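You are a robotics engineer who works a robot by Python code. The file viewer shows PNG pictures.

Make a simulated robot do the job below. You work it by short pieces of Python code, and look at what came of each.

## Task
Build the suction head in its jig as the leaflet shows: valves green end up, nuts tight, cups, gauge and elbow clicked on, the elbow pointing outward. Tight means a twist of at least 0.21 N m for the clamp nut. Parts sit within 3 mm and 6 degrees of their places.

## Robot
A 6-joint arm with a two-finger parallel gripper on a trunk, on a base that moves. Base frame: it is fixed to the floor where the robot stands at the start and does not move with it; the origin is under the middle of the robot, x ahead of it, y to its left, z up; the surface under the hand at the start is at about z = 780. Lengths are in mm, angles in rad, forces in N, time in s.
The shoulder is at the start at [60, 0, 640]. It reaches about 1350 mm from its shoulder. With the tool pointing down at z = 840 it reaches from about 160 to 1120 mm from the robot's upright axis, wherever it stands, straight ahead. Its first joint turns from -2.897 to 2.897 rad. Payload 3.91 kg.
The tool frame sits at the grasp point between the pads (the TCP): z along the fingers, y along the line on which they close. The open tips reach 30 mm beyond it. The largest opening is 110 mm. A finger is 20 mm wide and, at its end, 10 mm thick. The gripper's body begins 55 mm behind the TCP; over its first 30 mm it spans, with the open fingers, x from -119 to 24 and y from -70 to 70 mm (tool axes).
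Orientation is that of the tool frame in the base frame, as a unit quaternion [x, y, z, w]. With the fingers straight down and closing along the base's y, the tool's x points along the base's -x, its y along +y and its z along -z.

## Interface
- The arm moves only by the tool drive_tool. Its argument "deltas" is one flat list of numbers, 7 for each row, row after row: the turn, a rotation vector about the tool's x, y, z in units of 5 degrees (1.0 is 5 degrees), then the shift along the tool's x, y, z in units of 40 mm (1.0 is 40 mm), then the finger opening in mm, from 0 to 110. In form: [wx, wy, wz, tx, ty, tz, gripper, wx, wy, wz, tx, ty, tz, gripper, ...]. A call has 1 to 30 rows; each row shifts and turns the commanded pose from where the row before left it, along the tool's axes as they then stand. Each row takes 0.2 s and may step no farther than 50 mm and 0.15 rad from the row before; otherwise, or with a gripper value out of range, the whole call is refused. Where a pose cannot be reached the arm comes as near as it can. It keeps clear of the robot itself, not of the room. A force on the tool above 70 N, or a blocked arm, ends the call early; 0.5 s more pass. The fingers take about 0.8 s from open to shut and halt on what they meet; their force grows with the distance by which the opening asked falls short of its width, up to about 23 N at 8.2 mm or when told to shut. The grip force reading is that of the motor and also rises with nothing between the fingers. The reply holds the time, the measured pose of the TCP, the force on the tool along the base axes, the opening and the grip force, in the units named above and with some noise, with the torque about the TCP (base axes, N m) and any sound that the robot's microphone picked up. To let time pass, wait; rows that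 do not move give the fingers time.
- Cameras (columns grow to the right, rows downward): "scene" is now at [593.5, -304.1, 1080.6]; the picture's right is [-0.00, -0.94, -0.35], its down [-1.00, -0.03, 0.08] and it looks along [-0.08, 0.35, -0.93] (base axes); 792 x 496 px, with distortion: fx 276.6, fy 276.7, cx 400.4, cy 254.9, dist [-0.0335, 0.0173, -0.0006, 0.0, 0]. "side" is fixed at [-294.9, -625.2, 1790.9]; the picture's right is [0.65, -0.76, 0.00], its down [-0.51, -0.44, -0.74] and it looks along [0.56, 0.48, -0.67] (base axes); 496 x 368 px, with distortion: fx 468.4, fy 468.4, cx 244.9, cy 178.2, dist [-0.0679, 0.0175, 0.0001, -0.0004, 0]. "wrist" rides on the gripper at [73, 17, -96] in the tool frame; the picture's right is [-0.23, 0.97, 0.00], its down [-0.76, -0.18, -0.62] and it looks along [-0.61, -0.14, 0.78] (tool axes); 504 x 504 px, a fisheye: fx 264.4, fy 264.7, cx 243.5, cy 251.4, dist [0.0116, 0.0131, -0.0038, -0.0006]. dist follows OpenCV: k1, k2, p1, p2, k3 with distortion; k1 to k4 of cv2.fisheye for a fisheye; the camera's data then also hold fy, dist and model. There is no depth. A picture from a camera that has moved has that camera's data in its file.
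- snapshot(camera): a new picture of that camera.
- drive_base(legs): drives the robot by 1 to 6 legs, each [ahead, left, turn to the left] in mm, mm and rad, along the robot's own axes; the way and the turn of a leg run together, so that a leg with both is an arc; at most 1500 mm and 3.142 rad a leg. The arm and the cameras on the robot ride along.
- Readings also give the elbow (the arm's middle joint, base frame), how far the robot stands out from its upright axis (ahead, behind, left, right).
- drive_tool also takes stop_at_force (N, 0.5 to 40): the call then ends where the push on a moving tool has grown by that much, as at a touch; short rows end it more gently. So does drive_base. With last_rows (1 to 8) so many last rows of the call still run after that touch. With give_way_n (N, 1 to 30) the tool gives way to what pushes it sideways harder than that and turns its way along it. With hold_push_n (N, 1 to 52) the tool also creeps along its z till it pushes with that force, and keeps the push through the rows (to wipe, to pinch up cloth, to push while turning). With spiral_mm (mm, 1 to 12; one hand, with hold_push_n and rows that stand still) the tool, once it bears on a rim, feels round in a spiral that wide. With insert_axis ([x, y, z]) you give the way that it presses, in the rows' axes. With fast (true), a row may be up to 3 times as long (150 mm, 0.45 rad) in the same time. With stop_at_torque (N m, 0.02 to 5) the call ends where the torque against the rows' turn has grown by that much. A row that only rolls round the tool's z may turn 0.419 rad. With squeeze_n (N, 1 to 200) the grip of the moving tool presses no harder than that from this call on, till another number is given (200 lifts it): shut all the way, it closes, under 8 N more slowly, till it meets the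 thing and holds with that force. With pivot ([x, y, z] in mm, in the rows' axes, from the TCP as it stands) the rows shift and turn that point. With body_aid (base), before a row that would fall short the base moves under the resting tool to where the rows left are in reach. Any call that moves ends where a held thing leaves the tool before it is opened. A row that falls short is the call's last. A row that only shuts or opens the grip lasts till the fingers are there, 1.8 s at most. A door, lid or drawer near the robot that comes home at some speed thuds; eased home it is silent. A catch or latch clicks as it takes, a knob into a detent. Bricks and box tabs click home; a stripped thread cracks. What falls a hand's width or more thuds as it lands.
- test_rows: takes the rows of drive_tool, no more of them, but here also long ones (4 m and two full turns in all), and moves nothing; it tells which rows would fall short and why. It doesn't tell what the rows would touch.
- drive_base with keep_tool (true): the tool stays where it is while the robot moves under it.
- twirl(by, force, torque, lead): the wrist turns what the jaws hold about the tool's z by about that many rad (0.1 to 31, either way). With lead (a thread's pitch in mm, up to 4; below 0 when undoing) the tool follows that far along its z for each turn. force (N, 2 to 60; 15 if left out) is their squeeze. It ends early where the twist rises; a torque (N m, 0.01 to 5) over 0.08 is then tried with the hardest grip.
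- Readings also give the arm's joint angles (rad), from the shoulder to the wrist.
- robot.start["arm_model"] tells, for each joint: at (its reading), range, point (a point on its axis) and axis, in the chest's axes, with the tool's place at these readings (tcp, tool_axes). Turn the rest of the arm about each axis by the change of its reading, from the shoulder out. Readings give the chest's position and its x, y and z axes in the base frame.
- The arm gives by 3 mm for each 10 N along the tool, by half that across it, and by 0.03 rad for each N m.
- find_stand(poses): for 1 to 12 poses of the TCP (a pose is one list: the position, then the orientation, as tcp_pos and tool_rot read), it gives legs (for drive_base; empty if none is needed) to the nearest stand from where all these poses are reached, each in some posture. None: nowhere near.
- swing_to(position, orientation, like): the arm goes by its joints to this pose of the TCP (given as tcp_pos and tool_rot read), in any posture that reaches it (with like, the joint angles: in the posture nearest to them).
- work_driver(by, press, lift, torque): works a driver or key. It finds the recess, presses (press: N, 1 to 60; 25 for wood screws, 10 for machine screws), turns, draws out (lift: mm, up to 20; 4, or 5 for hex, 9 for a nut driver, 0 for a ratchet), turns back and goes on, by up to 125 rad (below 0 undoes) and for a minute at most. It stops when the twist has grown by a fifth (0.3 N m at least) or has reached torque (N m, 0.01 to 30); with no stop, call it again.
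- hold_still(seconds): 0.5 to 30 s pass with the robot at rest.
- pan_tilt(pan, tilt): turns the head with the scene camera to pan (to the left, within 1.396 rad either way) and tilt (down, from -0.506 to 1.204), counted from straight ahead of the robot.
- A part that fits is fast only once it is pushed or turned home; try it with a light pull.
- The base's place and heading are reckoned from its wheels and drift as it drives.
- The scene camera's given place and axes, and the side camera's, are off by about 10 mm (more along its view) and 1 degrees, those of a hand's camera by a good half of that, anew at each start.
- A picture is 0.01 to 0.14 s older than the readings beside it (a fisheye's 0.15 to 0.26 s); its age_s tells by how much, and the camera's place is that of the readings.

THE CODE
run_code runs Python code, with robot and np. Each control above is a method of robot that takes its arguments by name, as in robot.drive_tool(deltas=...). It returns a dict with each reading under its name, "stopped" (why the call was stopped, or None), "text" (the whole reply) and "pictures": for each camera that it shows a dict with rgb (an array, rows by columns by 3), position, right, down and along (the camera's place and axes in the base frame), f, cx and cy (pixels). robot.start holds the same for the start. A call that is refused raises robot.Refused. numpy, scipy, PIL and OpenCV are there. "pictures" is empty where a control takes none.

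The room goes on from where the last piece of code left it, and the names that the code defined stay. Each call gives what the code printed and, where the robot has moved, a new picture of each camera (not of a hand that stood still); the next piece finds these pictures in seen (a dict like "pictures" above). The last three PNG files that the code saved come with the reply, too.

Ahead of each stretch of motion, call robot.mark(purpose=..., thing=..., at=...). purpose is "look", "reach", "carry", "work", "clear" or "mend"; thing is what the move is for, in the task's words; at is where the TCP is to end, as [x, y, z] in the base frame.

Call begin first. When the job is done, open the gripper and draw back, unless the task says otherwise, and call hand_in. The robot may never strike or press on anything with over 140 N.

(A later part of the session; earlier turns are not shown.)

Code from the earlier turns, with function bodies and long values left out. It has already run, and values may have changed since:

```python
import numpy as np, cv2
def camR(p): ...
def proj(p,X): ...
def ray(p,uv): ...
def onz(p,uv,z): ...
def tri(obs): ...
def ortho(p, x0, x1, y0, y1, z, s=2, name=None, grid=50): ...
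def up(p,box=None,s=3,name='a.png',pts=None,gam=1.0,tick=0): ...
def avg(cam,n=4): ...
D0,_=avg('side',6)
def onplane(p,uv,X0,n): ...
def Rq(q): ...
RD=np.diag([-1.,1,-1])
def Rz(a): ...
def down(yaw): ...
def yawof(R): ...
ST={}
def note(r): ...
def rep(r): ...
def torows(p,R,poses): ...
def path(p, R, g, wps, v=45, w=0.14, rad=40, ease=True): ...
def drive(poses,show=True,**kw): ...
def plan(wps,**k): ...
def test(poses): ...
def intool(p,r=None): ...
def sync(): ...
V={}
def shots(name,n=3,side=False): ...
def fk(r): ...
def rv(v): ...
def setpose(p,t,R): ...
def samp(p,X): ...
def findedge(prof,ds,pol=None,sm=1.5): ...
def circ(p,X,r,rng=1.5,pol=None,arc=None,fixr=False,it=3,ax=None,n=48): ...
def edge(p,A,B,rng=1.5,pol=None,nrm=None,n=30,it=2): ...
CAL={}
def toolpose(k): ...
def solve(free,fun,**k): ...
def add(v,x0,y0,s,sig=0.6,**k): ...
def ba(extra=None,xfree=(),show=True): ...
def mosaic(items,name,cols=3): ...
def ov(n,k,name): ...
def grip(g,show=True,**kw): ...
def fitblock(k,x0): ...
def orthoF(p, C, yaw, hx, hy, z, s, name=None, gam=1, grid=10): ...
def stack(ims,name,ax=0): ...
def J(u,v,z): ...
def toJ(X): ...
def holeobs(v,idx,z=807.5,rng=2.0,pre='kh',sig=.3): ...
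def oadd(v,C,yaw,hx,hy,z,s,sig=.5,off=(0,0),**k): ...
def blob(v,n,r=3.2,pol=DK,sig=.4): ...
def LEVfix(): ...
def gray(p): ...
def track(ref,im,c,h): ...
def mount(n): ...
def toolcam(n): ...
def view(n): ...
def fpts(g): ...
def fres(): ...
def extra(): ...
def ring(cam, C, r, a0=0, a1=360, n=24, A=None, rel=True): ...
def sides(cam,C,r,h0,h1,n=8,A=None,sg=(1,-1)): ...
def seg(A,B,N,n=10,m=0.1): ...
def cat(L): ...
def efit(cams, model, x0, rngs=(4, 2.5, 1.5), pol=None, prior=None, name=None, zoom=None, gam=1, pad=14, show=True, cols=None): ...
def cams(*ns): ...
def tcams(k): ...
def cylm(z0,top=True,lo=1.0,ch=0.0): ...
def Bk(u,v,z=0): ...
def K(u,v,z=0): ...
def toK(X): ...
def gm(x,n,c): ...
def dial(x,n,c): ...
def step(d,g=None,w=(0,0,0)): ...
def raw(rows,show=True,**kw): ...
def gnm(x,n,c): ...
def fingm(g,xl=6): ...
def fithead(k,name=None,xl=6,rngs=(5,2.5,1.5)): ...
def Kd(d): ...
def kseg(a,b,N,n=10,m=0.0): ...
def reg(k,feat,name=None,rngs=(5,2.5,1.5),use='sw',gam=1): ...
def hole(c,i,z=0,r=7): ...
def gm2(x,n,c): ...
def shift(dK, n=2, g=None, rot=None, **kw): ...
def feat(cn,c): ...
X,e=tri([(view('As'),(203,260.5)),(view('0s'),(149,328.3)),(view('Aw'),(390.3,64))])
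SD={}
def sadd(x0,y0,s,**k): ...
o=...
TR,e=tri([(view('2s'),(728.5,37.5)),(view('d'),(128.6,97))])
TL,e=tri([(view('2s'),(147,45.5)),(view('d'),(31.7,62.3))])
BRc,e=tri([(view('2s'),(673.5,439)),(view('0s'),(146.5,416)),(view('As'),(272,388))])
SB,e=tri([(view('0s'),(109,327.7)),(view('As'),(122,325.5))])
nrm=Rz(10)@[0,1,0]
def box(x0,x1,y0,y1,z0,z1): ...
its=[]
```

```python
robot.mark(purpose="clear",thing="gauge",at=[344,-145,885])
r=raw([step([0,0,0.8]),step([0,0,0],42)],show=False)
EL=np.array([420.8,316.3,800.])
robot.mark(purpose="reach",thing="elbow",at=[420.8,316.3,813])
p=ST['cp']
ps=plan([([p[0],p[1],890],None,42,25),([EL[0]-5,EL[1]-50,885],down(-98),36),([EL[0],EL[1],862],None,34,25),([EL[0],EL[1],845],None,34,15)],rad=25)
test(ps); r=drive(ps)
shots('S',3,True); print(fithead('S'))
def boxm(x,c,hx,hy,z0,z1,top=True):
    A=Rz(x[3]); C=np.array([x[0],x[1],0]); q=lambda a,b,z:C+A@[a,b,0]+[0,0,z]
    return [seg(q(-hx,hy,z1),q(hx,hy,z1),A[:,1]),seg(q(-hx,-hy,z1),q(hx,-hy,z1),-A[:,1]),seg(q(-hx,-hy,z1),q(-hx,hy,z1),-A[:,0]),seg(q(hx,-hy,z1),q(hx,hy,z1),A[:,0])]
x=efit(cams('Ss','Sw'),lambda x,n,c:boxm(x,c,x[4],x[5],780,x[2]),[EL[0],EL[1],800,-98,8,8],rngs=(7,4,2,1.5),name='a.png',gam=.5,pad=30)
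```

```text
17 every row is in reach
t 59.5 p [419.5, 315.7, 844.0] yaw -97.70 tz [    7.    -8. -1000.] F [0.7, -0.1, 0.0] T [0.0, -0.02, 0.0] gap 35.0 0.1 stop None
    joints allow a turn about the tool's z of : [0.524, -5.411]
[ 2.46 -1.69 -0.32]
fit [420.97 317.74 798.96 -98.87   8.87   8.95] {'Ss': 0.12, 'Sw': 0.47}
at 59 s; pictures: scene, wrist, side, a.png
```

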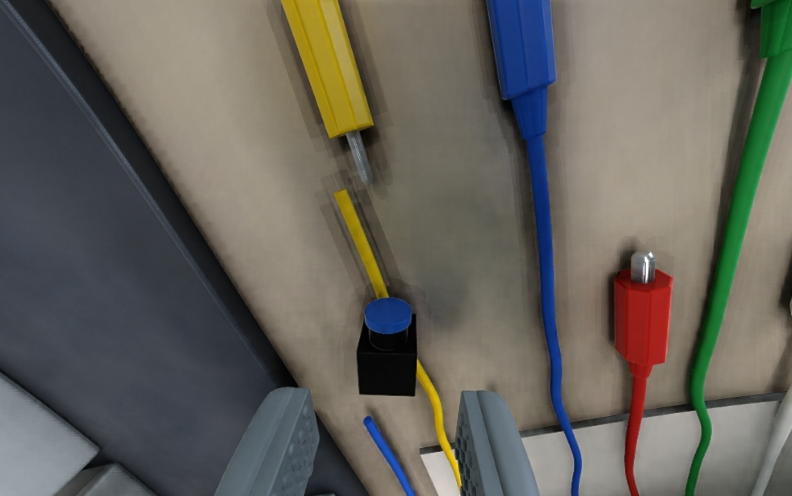

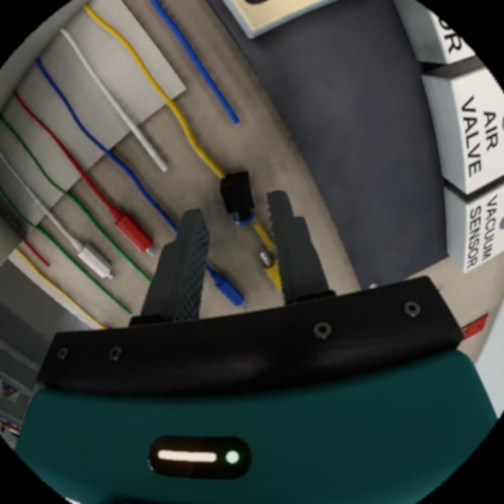

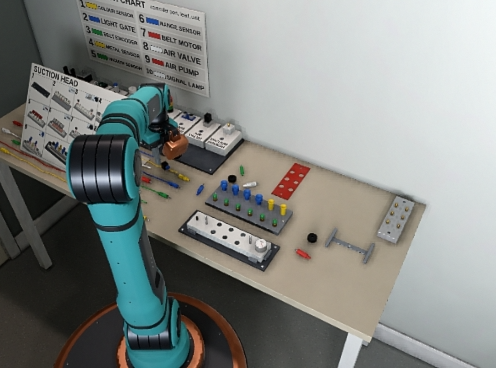

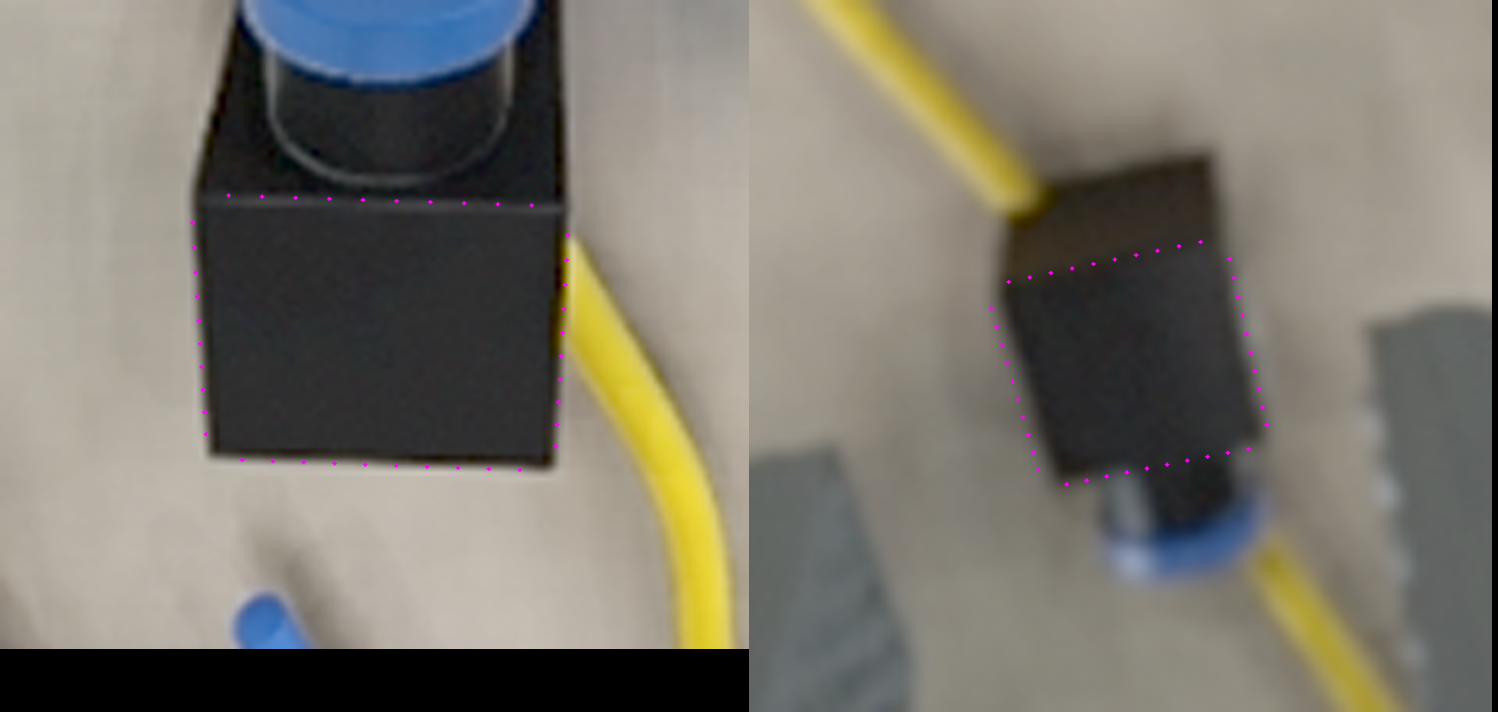

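```python
s_=open('h2.py').read()
s_=s_.replace("N=int(np.ceil(tot+1.0)); wt=np.ones(N); wt[0]=wt[-1]=0.5","N=max(4,int(np.ceil(tot+1.7))); wt=np.ones(N); wt[0]=0.5; wt[-2]=0.6; wt[-1]=0.2")
s_=s_.replace("G[i]+u*(G[i+1]-G[i])","G[i+1]")
open('h2.py','w').write(s_)
i0=s_.index('def path'); i1=s_.index('def drive'); exec(s_[i0:i1])
robot.mark(purpose="reach",thing="elbow",at=[421,317.7,812.5])
r=drive(plan([([421.6,318.0,812.8],down(-99.0),34,12)]))
shots('T',2); print(fithead('T'))
x=efit(tcams('T'),lambda x,n,c:boxm(x,c,8.9,8.9,0,x[2]) if n[-1]=='w' else boxm(x,c,8.9,8.9,0,x[2])[:3],[0,0,13.5,0],rngs=(8,4,2,1.5),name='a.png',gam=.5,pad=40)
```

```text
t 61.6 p [419.9, 314.5, 810.4] yaw -98.60 tz [    5.    -6. -1000.] F [0.9, -0.3, 0.3] T [0.0, 0.01, 0.02] gap 35.0 0.1 stop None
    joints allow a turn about the tool's z of : [0.524, -5.411]
[-0.12 -2.69  0.47]
fit [-3.77 -0.41 12.36 -1.41] {'Ts': 0.48, 'Tw': 0.56}
at 62 s; pictures: scene, wrist, side, a.png
```

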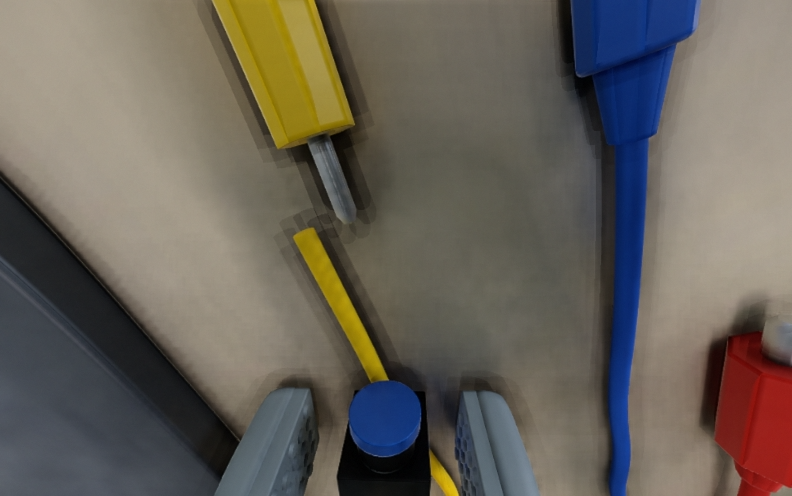

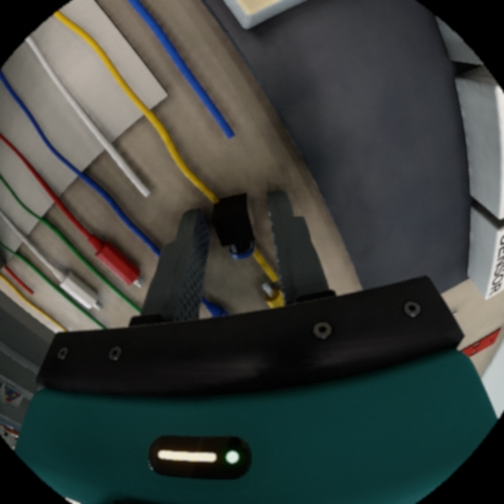

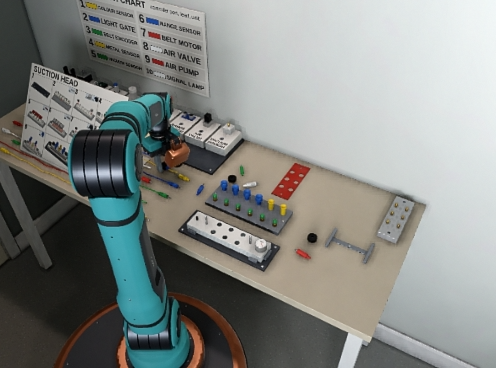

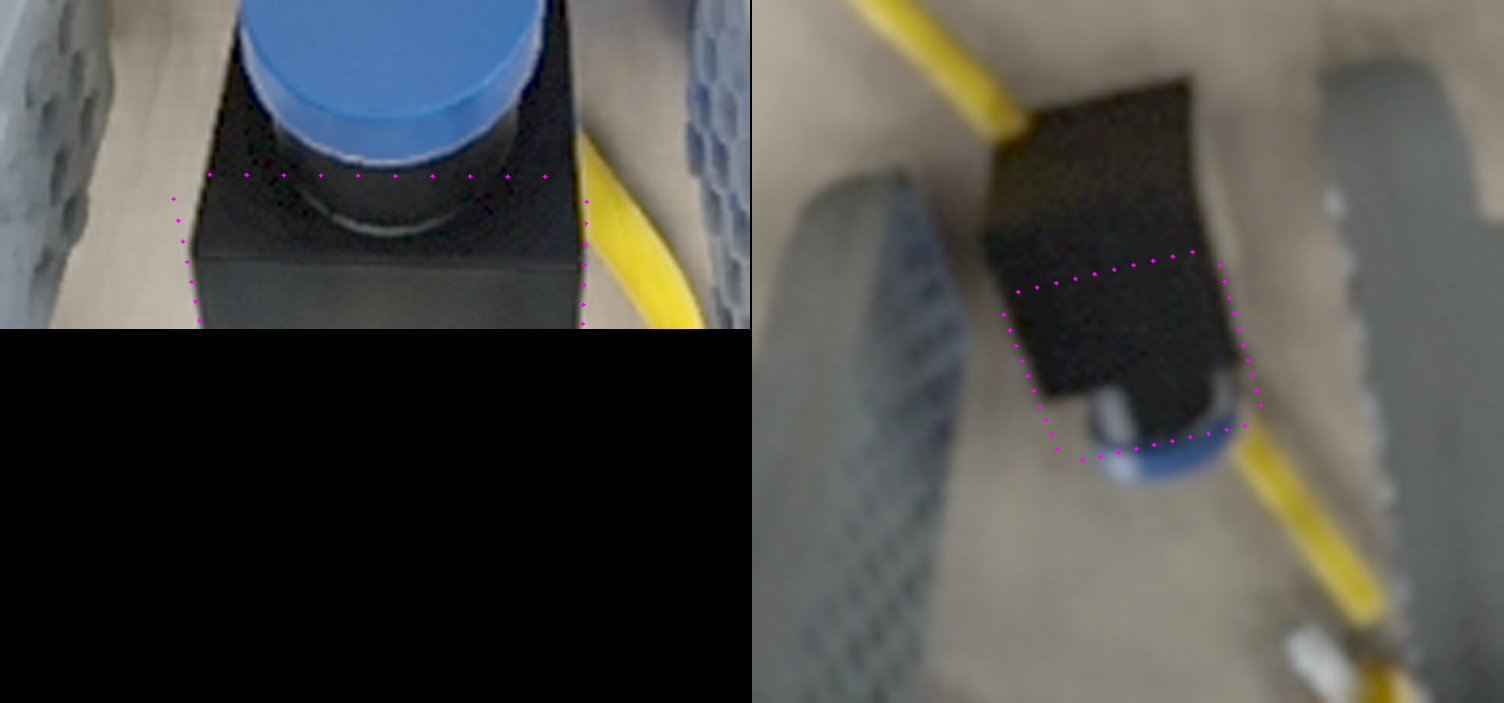

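```python
r=raw([step([2.2,0.4,-1.0],26),step([0,0,0],0)])
shots('U',2)
if 15<r['finger_gap']<19:
    N2=K(0,102.5,0); print(N2, ST['cp'])
    robot.mark(purpose="carry",thing="elbow",at=[float(N2[0]),float(N2[1]),841])
    p=ST['cp']
    ps=plan([([p[0],p[1]-2,835],None,0,10),([p[0]-5,p[1]-70,880],down(-90),0,30),([N2[0]+25,N2[1]+25,885],down(70),0),([N2[0],N2[1],882],down(100),0),([N2[0],N2[1],858],None,0,12)],rad=20,w=0.148)
    print(len(ps))
    r=drive(ps); shots('V',3,True); print(fithead('V'))
```

```text
t 62.6 p [422.0, 315.8, 813.5] yaw -99.08 tz [    3.   -10. -1000.] F [0.0, 0.2, -0.5] T [0.03, -0.01, 0.03] gap 17.6 22.9 stop None
    joints allow a turn about the tool's z of : [0.524, -5.411]
[307.53  58.8  807.55] [422.34 320.11 813.8 ]
31
t 70.5 p [307.8, 55.4, 857.7] yaw 100.30 tz [    7.    -4. -1000.] F [0.1, -0.6, -0.1] T [-0.01, -0.01, 0.04] gap 17.6 23.0 stop None
    joints allow a turn about the tool's z of : [4.538, -1.396]
[-1.75 -3.15 -0.56]
at 71 s; pictures: scene, wrist, side
```

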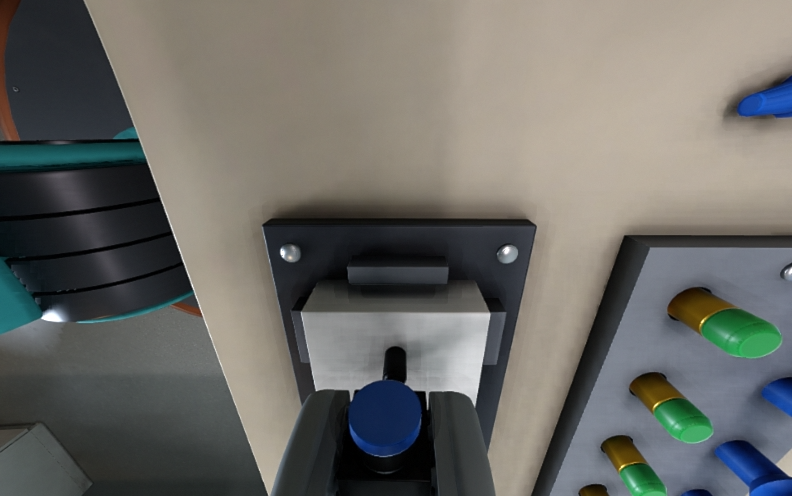

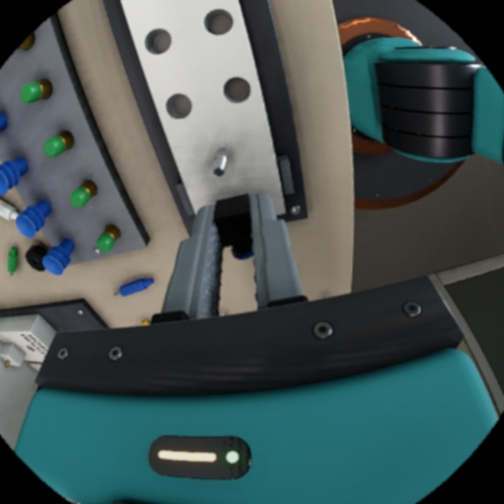

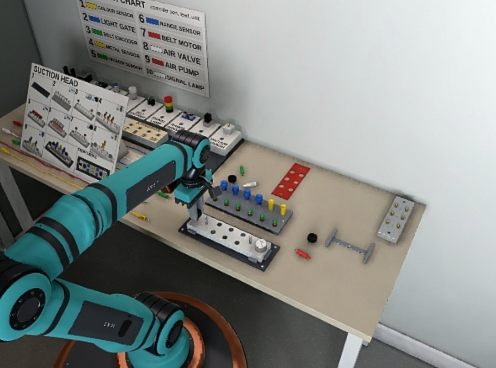

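```python
def elm(C,A,n,c,sh,held=False):
    # C bottom centre, A axes (x = collar direction, z up); sh=(half,height,collar x,collar z,collar r)
    h,H,cx,cz,cr=sh; q=lambda a,b,z:C+A@[a,b,z]; Ac=np.stack([A[:,1],A[:,2],A[:,0]],1)
    if n[-1]=='s':
        L=[ring(c,q(cx,0,cz),cr,190,350,16,Ac,rel=False),ring(c,q(cx-2,0,cz),cr,20,160,14,Ac,rel=False),seg(q(h,-h,0),q(h,-h*.72,0),-A[:,2],3),seg(q(h,h,0),q(h,h*.72,0),-A[:,2],3)]
        L.append(seg(q(h,-h,H),q(h,h,H),A[:,2]))
        if not held: L+=[seg(q(h,s*h,0),q(h,s*h,H),s*A[:,1]) for s in (1,-1)]+[seg(q(-h,s*h,H),q(h,s*h,H),s*A[:,1]) for s in (1,-1)]+[seg(q(-h,-h,H),q(-h,h,H),-A[:,0])]
    else:
        L=[seg(q(-h,-h,0),q(-h,h,0),-A[:,2],12),seg(q(h,-h,H),q(h,-h*.65,H),A[:,0],3),ring(c,q(cx,0,cz),cr,30,150,10,Ac,rel=False),seg(q(-h,-h,H),q(-h,h,H),-A[:,0],6)]
        if not held: L+=[seg(q(-h,s*h,H),q(h,s*h,H),s*A[:,1]) for s in (1,-1)]
    return L
xe=efit(cams('Ss','Sw'),lambda x,n,c:elm(x[:3],Rz(x[3]),n,c,x[4:]),[421,317.7,779,-98.9,8.9,20,17,13,6.5],rngs=(4,3,2,1.5),name='a.png',gam=.5,pad=20)
```

```text
fit [420.9  317.43 779.79 -98.82   8.93  19.38  16.58   9.74   8.03] {'Ss': 0.17, 'Sw': 0.3}
at 71 s; pictures: a.png
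```

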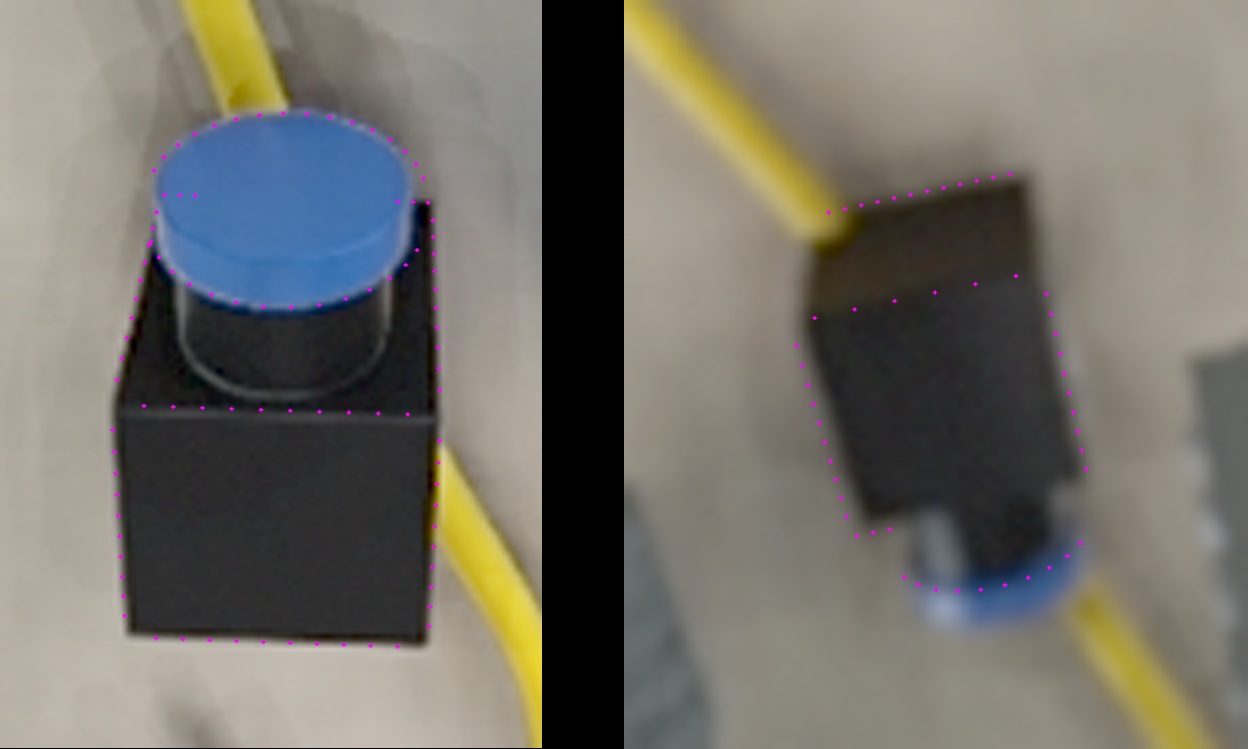

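```python
def elm(C,A,n,c,sh,held=False):
    h,H,cx,cz,cr=sh; q=lambda a,b,z:C+A@[a,b,z]; Ac=np.stack([A[:,1],A[:,2],A[:,0]],1)
    if n[-1]=='s':
        L=[ring(c,q(cx,0,cz),cr,190,350,16,Ac,rel=False),ring(c,q(cx-2.8,0,cz),cr,20,160,14,Ac,rel=False),seg(q(h,-h,0),q(h,-h*.78,0),-A[:,2],3),seg(q(h,h,0),q(h,h*.85,0),-A[:,2],2)]
        L.append(seg(q(h,-h,H),q(h,h,H),A[:,2]))
        if not held: L+=[seg(q(h,s*h,0),q(h,s*h,H),s*A[:,1]) for s in (1,-1)]+[seg(q(-h,s*h,H),q(h,s*h,H),s*A[:,1]) for s in (1,-1)]+[seg(q(-h,-h,H),q(-h,h,H),-A[:,0])]
    else:
        L=[seg(q(-h,-h,0),q(-h,h,0),-A[:,2],12),seg(q(h,-h,H),q(h,-h*.65,H),A[:,0],3),ring(c,q(cx,0,cz),cr,30,150,10,Ac,rel=False),seg(q(-h,-h,H),q(-h,h,H),-A[:,0],6)]
        if not held: L+=[seg(q(-h,s*h,H),q(h,s*h,H),s*A[:,1]) for s in (1,-1)]
    return L
xe=efit(cams('Ss','Sw'),lambda x,n,c:elm(x[:3],Rz(x[3]),n,c,x[4:]),[420.9,317.5,779.5,-98.9,8.9,19.6,19,12.3,7.2],rngs=(3,2,1.5),name='a.png',gam=.5,pad=20)
SHE=xe[4:]
def heldA(x): return rv([x[3],x[4],x[5]])@RD
xh=efit(tcams('V'),lambda x,n,c:elm(x[:3],heldA(x),n,c,SHE,True),[2.2,0,33,0,0,0],rngs=(5,3,2,1.5),name='b.png',gam=.5,pad=20,prior=[3,1,3,.01,.02,.02])
def feat(cn,c):
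    if cn=='s': return [kseg((-26,118,0),(26,118,0),(0,1,0),14),kseg((28,116,0),(28,85,0),(1,0,0),10),kseg((-28,116,0),(-28,85,0),(-1,0,0),10),ring(c,N2,3.4,-70,70,10),sides(c,N2,3.4,1,7)]
    return [hole(c,i) for i in (0,1,3,4)]+[kseg((28,80,0),(28,0,0),(1,0,0),14),kseg((-28,80,0),(-28,0,0),(-1,0,0),14)]
t,R=reg('V',feat,'c.png'); eb=xh[:3]; print(toK(t+R@eb), yawof(R@rv(xh[3:])),(R@rv(xh[3:]))[:,2]*1000)
```

```text
fit [420.9  317.43 779.79 -98.76   8.93  19.38  18.67  12.17   7.28] {'Ss': 0.13, 'Sw': 0.28}
fit [ 1.61 -0.38 31.56  0.   -0.   -0.  ] {'Vs': 0.66, 'Vw': 0.18}
fit [-1.09  1.35 -0.23 -0.21 -1.67  2.02 -0.73  0.42] {'Vs': 0.23, 'Vw': 0.29}
[-0.58 98.91 18.38] 100.42186566909389 [   6.4     1.8  -999.98]
at 71 s; pictures: a.png, b.png, c.png
```

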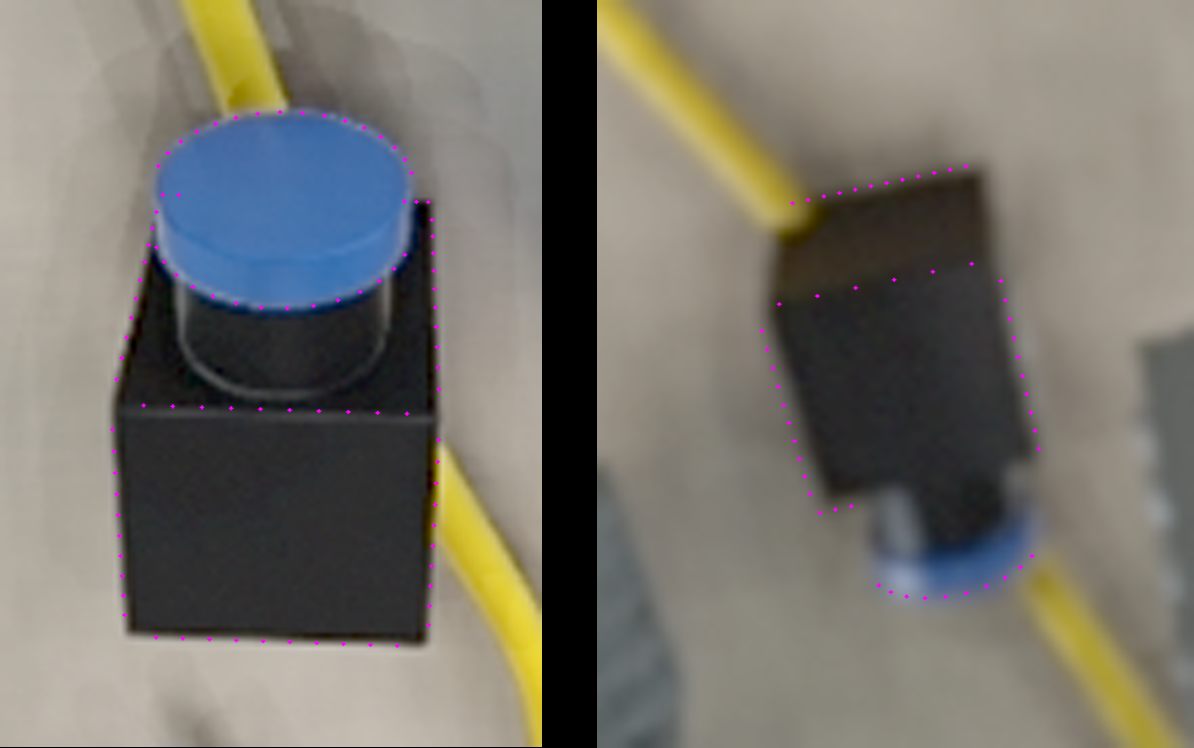

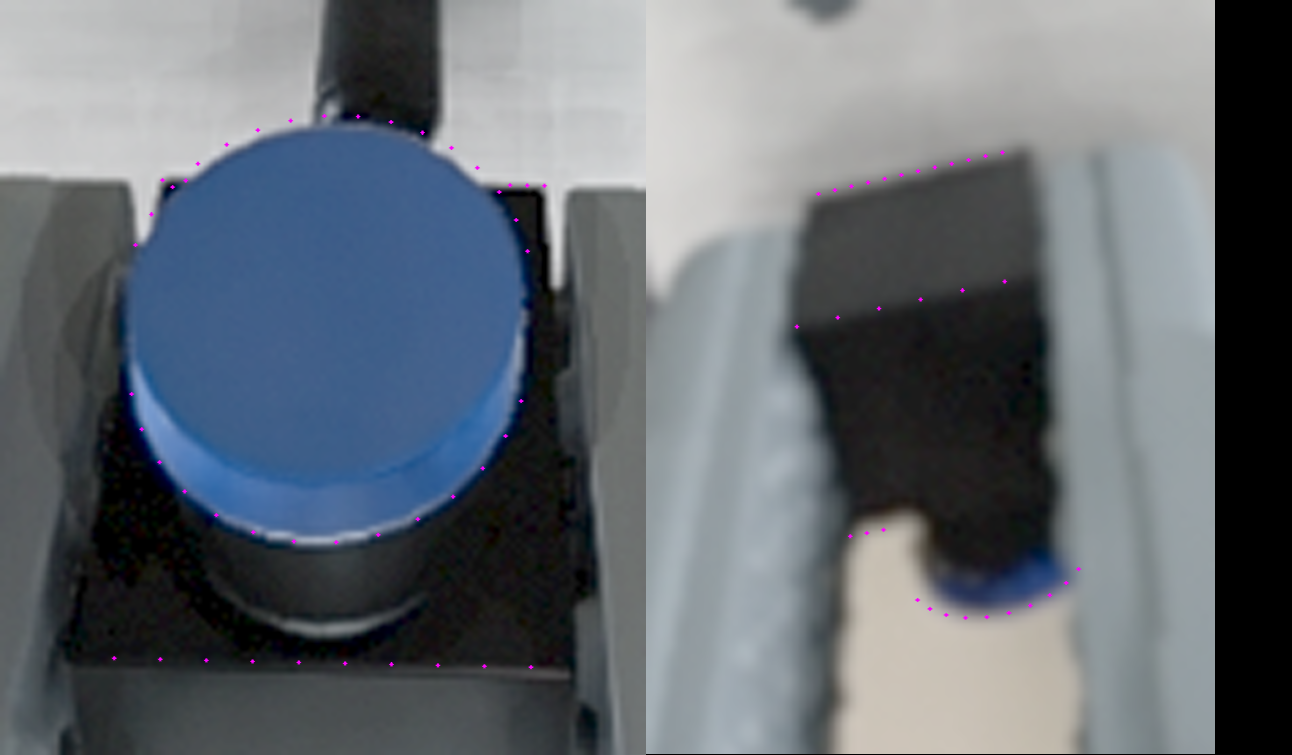

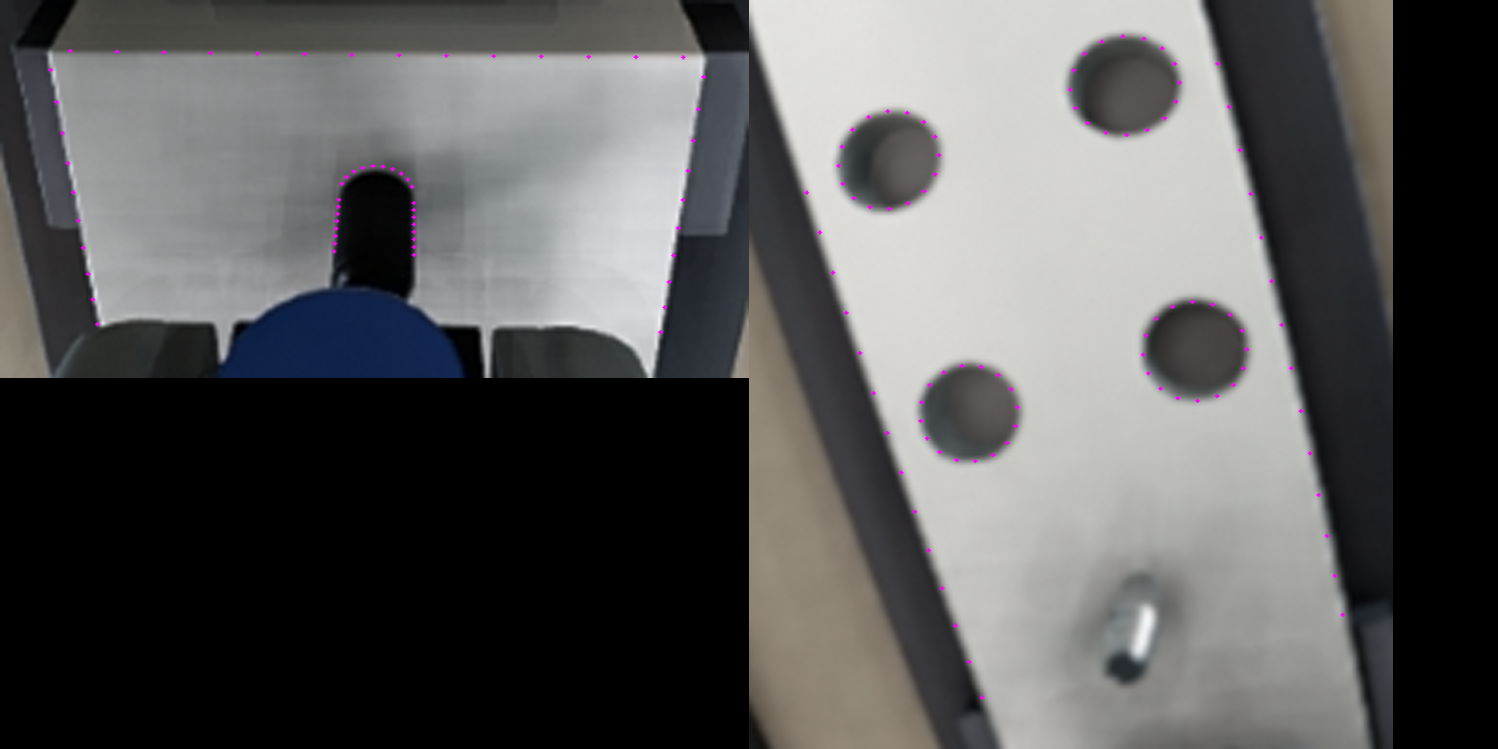

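```python
eb=np.array([1.9,-0.25,31.7])
r=shift([0.6,3.7,-6],3,rot=[0,0,-0.3])
shots('W',3); print(fithead('W',xl=3))
def feat(cn,c):
    if cn=='s': return [kseg((-26,118,0),(26,118,0),(0,1,0),14),kseg((28,116,0),(28,98,0),(1,0,0),10),kseg((-28,116,0),(-28,98,0),(-1,0,0),10),ring(c,N2,3.4,-70,70,10)]
    return [hole(c,i) for i in (0,1,3,4)]+[kseg((28,80,0),(28,0,0),(1,0,0),14),kseg((-28,80,0),(-28,0,0),(-1,0,0),14)]
t,R=reg('W',feat,'c.png'); print(toK(t+R@eb))
```

```text
t 71.6 p [308.0, 60.3, 851.5] yaw 100.14 tz [    7.    -1. -1000.] F [0.3, 0.6, -0.4] T [0.01, -0.02, 0.01] gap 17.6 22.6 stop None
    joints allow a turn about the tool's z of : [4.363, -1.396]
[-1.6  -3.13 -0.64]
fit [-1.21  0.02 -0.36 -0.85 -0.06  0.64 -0.88 -1.17] {'Ws': 0.22, 'Ww': 0.31}
[ -0.02 102.16  11.9 ]
at 72 s; pictures: scene, wrist, side, c.png
```

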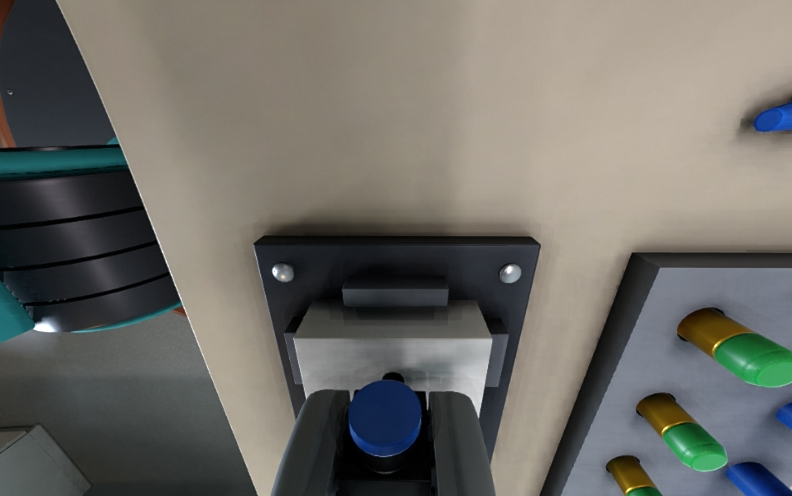

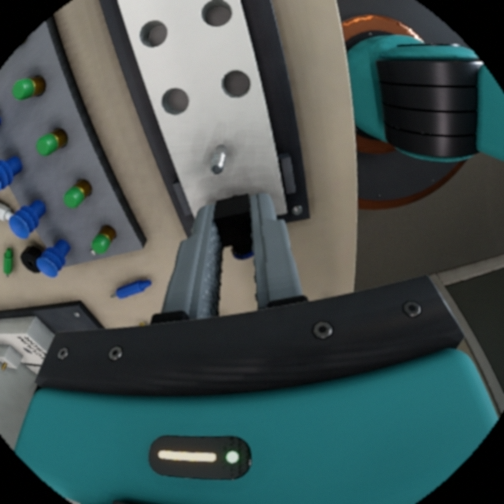

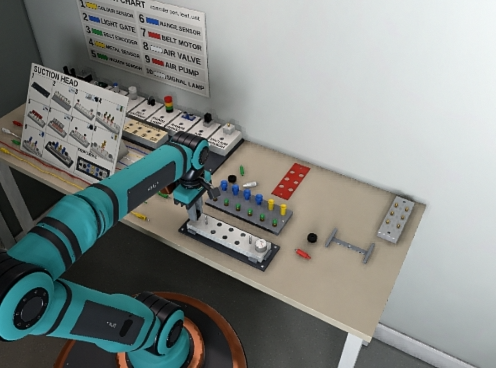

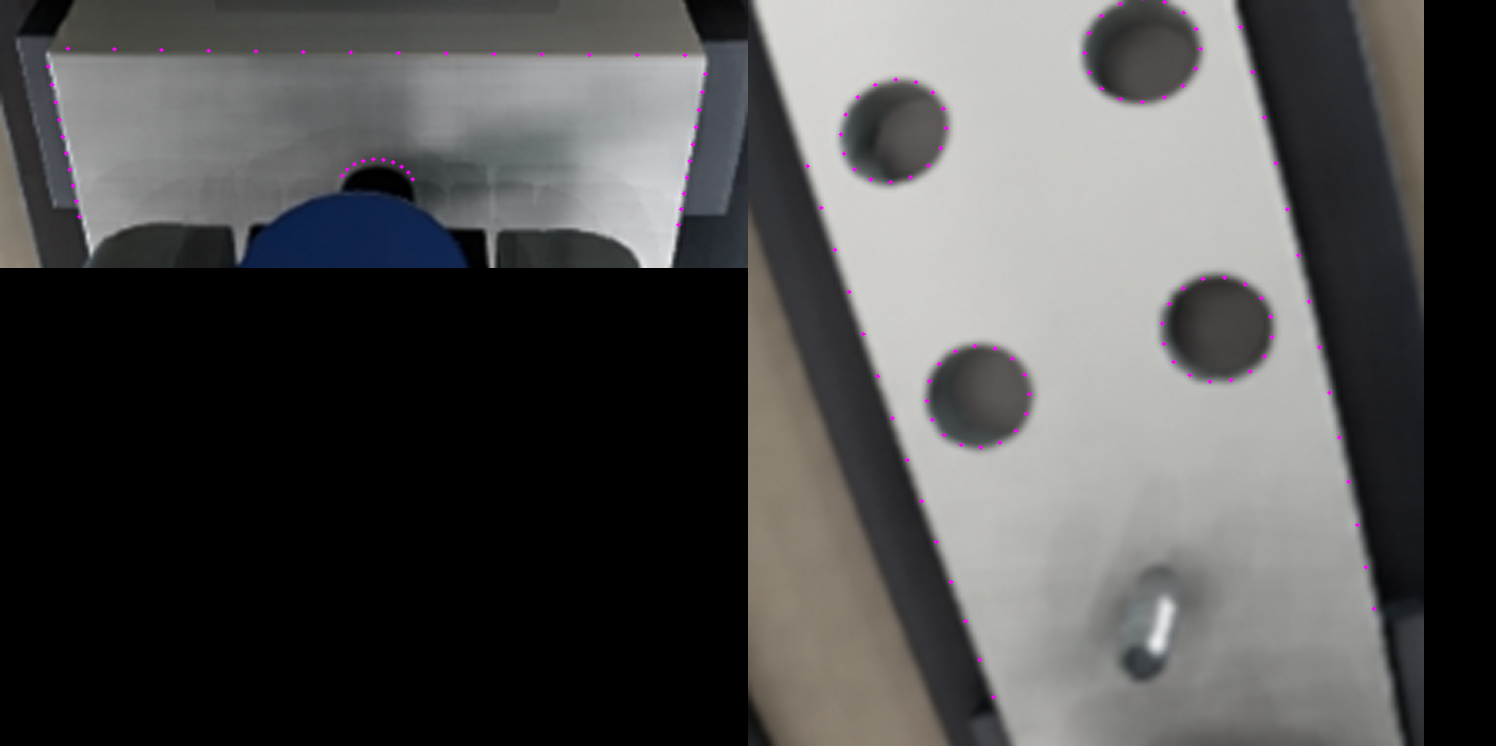

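```python
robot.mark(purpose="work",thing="elbow",at=[308,60,839.6])
r=shift([0,0,-15],7,stop_at_force=14)
shots('X',2)
if 'heard' in r and not r['stopped']:
    r=raw([step([0,0,-4.2]),step([0,0,0]),step([0,0,0]),step([0,0,0])])
    shots('Y',2)
    a,b=gray(V['Xw']),gray(V['Yw'])
    print('block holes',track(a,b,(235,76),18),track(a,b,(169,97),18),'jig screw',track(a,b,(301,215),8))
    mosaic([((V[n],(230,240,560,440),2.3),{}) for n in ('Xs','Ys')],'a.png',2)
```

```text
t 73.2 p [308.0, 58.8, 840.6] yaw 100.14 tz [    6.     0. -1000.] F [0.5, 1.4, 8.4] T [0.0, 0.08, 0.04] gap 17.6 23.5 stop None
    joints allow a turn about the tool's z of : [4.363, -1.396]
    heard : snap
t 74.1 p [308.2, 58.8, 840.7] yaw 100.14 tz [    4.    -1. -1000.] F [0.7, 0.5, 0.9] T [0.05, 0.08, 0.01] gap 17.6 22.5 stop None
    mean force : [-0.33, 0.54, -0.07]
    joints allow a turn about the tool's z of : [4.363, -1.396]
block holes [ 0.01 -0.38  1.  ] [-0.07 -0.35  1.  ] jig screw [ 0.76 -0.04  0.99]
at 74 s; pictures: scene, wrist, side, a.png
```

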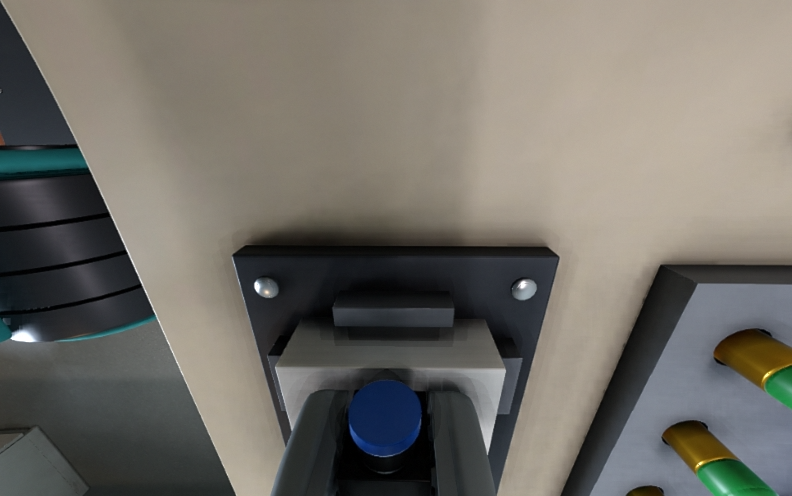

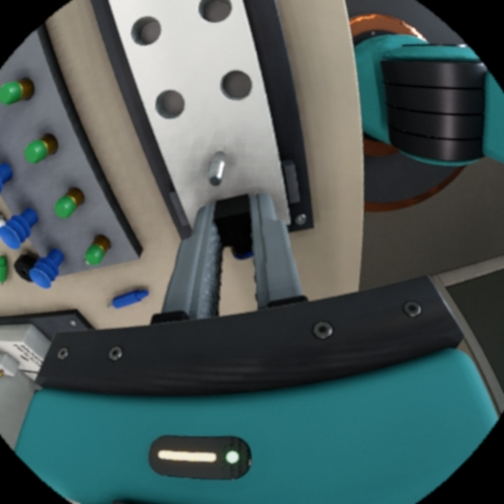

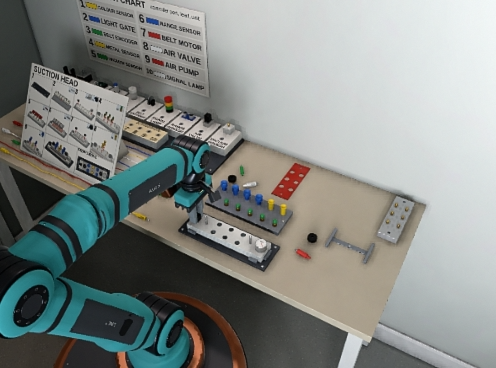

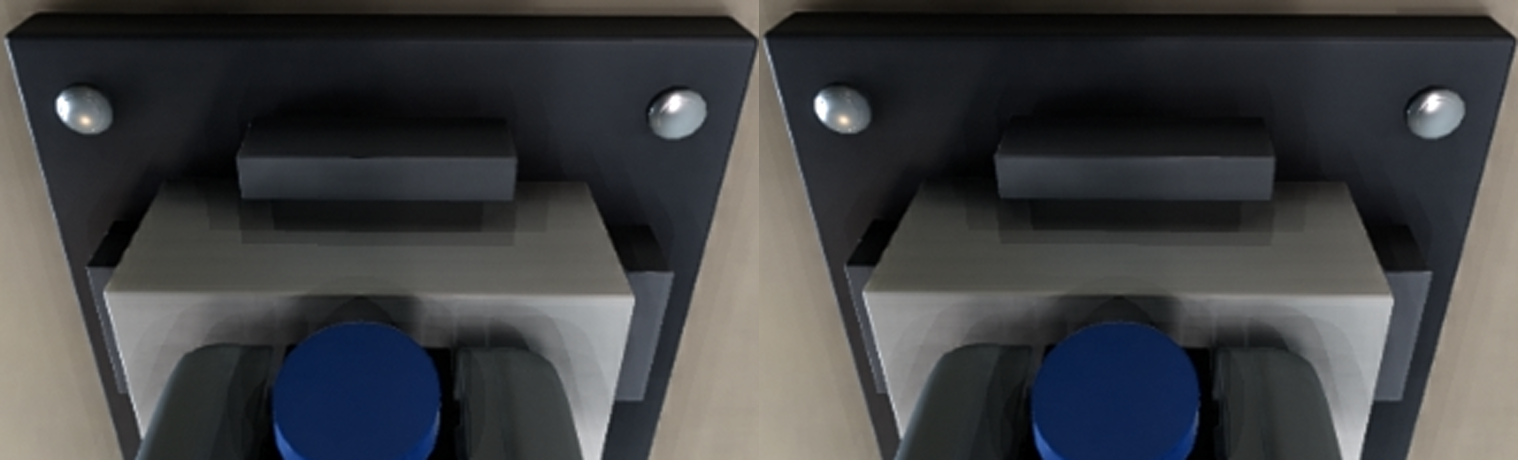

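```python
r=raw([step([0,0,-1.4]),step([0,0,0]),step([0,0,0]),step([0,0,0])])
shots('Z',2)
a,b=gray(V['Ys']),gray(V['Zs'])
print('block corners',track(a,b,(279,368),7),track(a,b,(502,368),7),'jig screws',track(a,b,(265,287),16),track(a,b,(524,289),16))
VT=[onz(view('As'),np.array(u)/2.,812) for u in [(777,360),(854,301),(939,239),(1035,171),(1138,93),(1255,8)]]
print(toK(VT))
up(V['Vs'],(560,230,792,496),4,'a.png')
def vm(x,n,c):
    C=np.array([x[0],x[1],x[2]]); A=rv([x[4],x[5],0]); L=[ring(c,C,x[6],110,250,12,A)]
    if np.hypot(*(c['position']-C)[:2])>40: L.append(sides(c,C,x[3],-17,-4,8,A))
    return L
for i,vs in [(1,('Vs','Ws','As','Vw')),(3,('Hs','As','Hw','Ow'))]:
    x=efit(cams(*vs),vm,[*VT[i],6.2,0,0,5.2],rngs=(8,5,3,2),prior=[3,3,5,.5,.05,.05,.5],name='bc'[i//2]+'.png',cols=4); print(toK(x[:3]))
```

```text
t 75.0 p [308.8, 59.6, 841.7] yaw 100.14 tz [    8.     6. -1000.] F [0.0, -0.6, -2.2] T [0.18, 0.05, -0.04] gap 17.6 23.2 stop None
    mean force : [0.4, -0.21, -1.72]
    joints allow a turn about the tool's z of : [4.363, -1.396]
block corners [-0.08 -0.    0.98] [0.07 0.12 1.  ] jig screws [ 2.35 -2.69  0.99] [-3.78 -2.86  1.  ]
[[104.88 109.9    4.45]
 [105.66  70.73   4.45]
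 [105.57  31.53   4.45]
 [104.9   -8.81   4.45]
 [105.52 -48.63   4.45]
 [104.83 -87.76   4.45]]
fit [415.63  45.57 811.2    6.31   0.01  -0.03   5.32] {'Vs': 0.8, 'Ws': 0.26, 'As': 0.4, 'Vw': 0.09}
[104.16  70.69   3.65]
fit [430.31 -33.42 811.31   6.34   0.03   0.     5.18] {'Hs': 0.17, 'As': 0.73, 'Hw': 0.14, 'Ow': 0.34}
[104.9   -9.65   3.76]
at 75 s; pictures: scene, wrist, side, a.png, b.png, c.png
```

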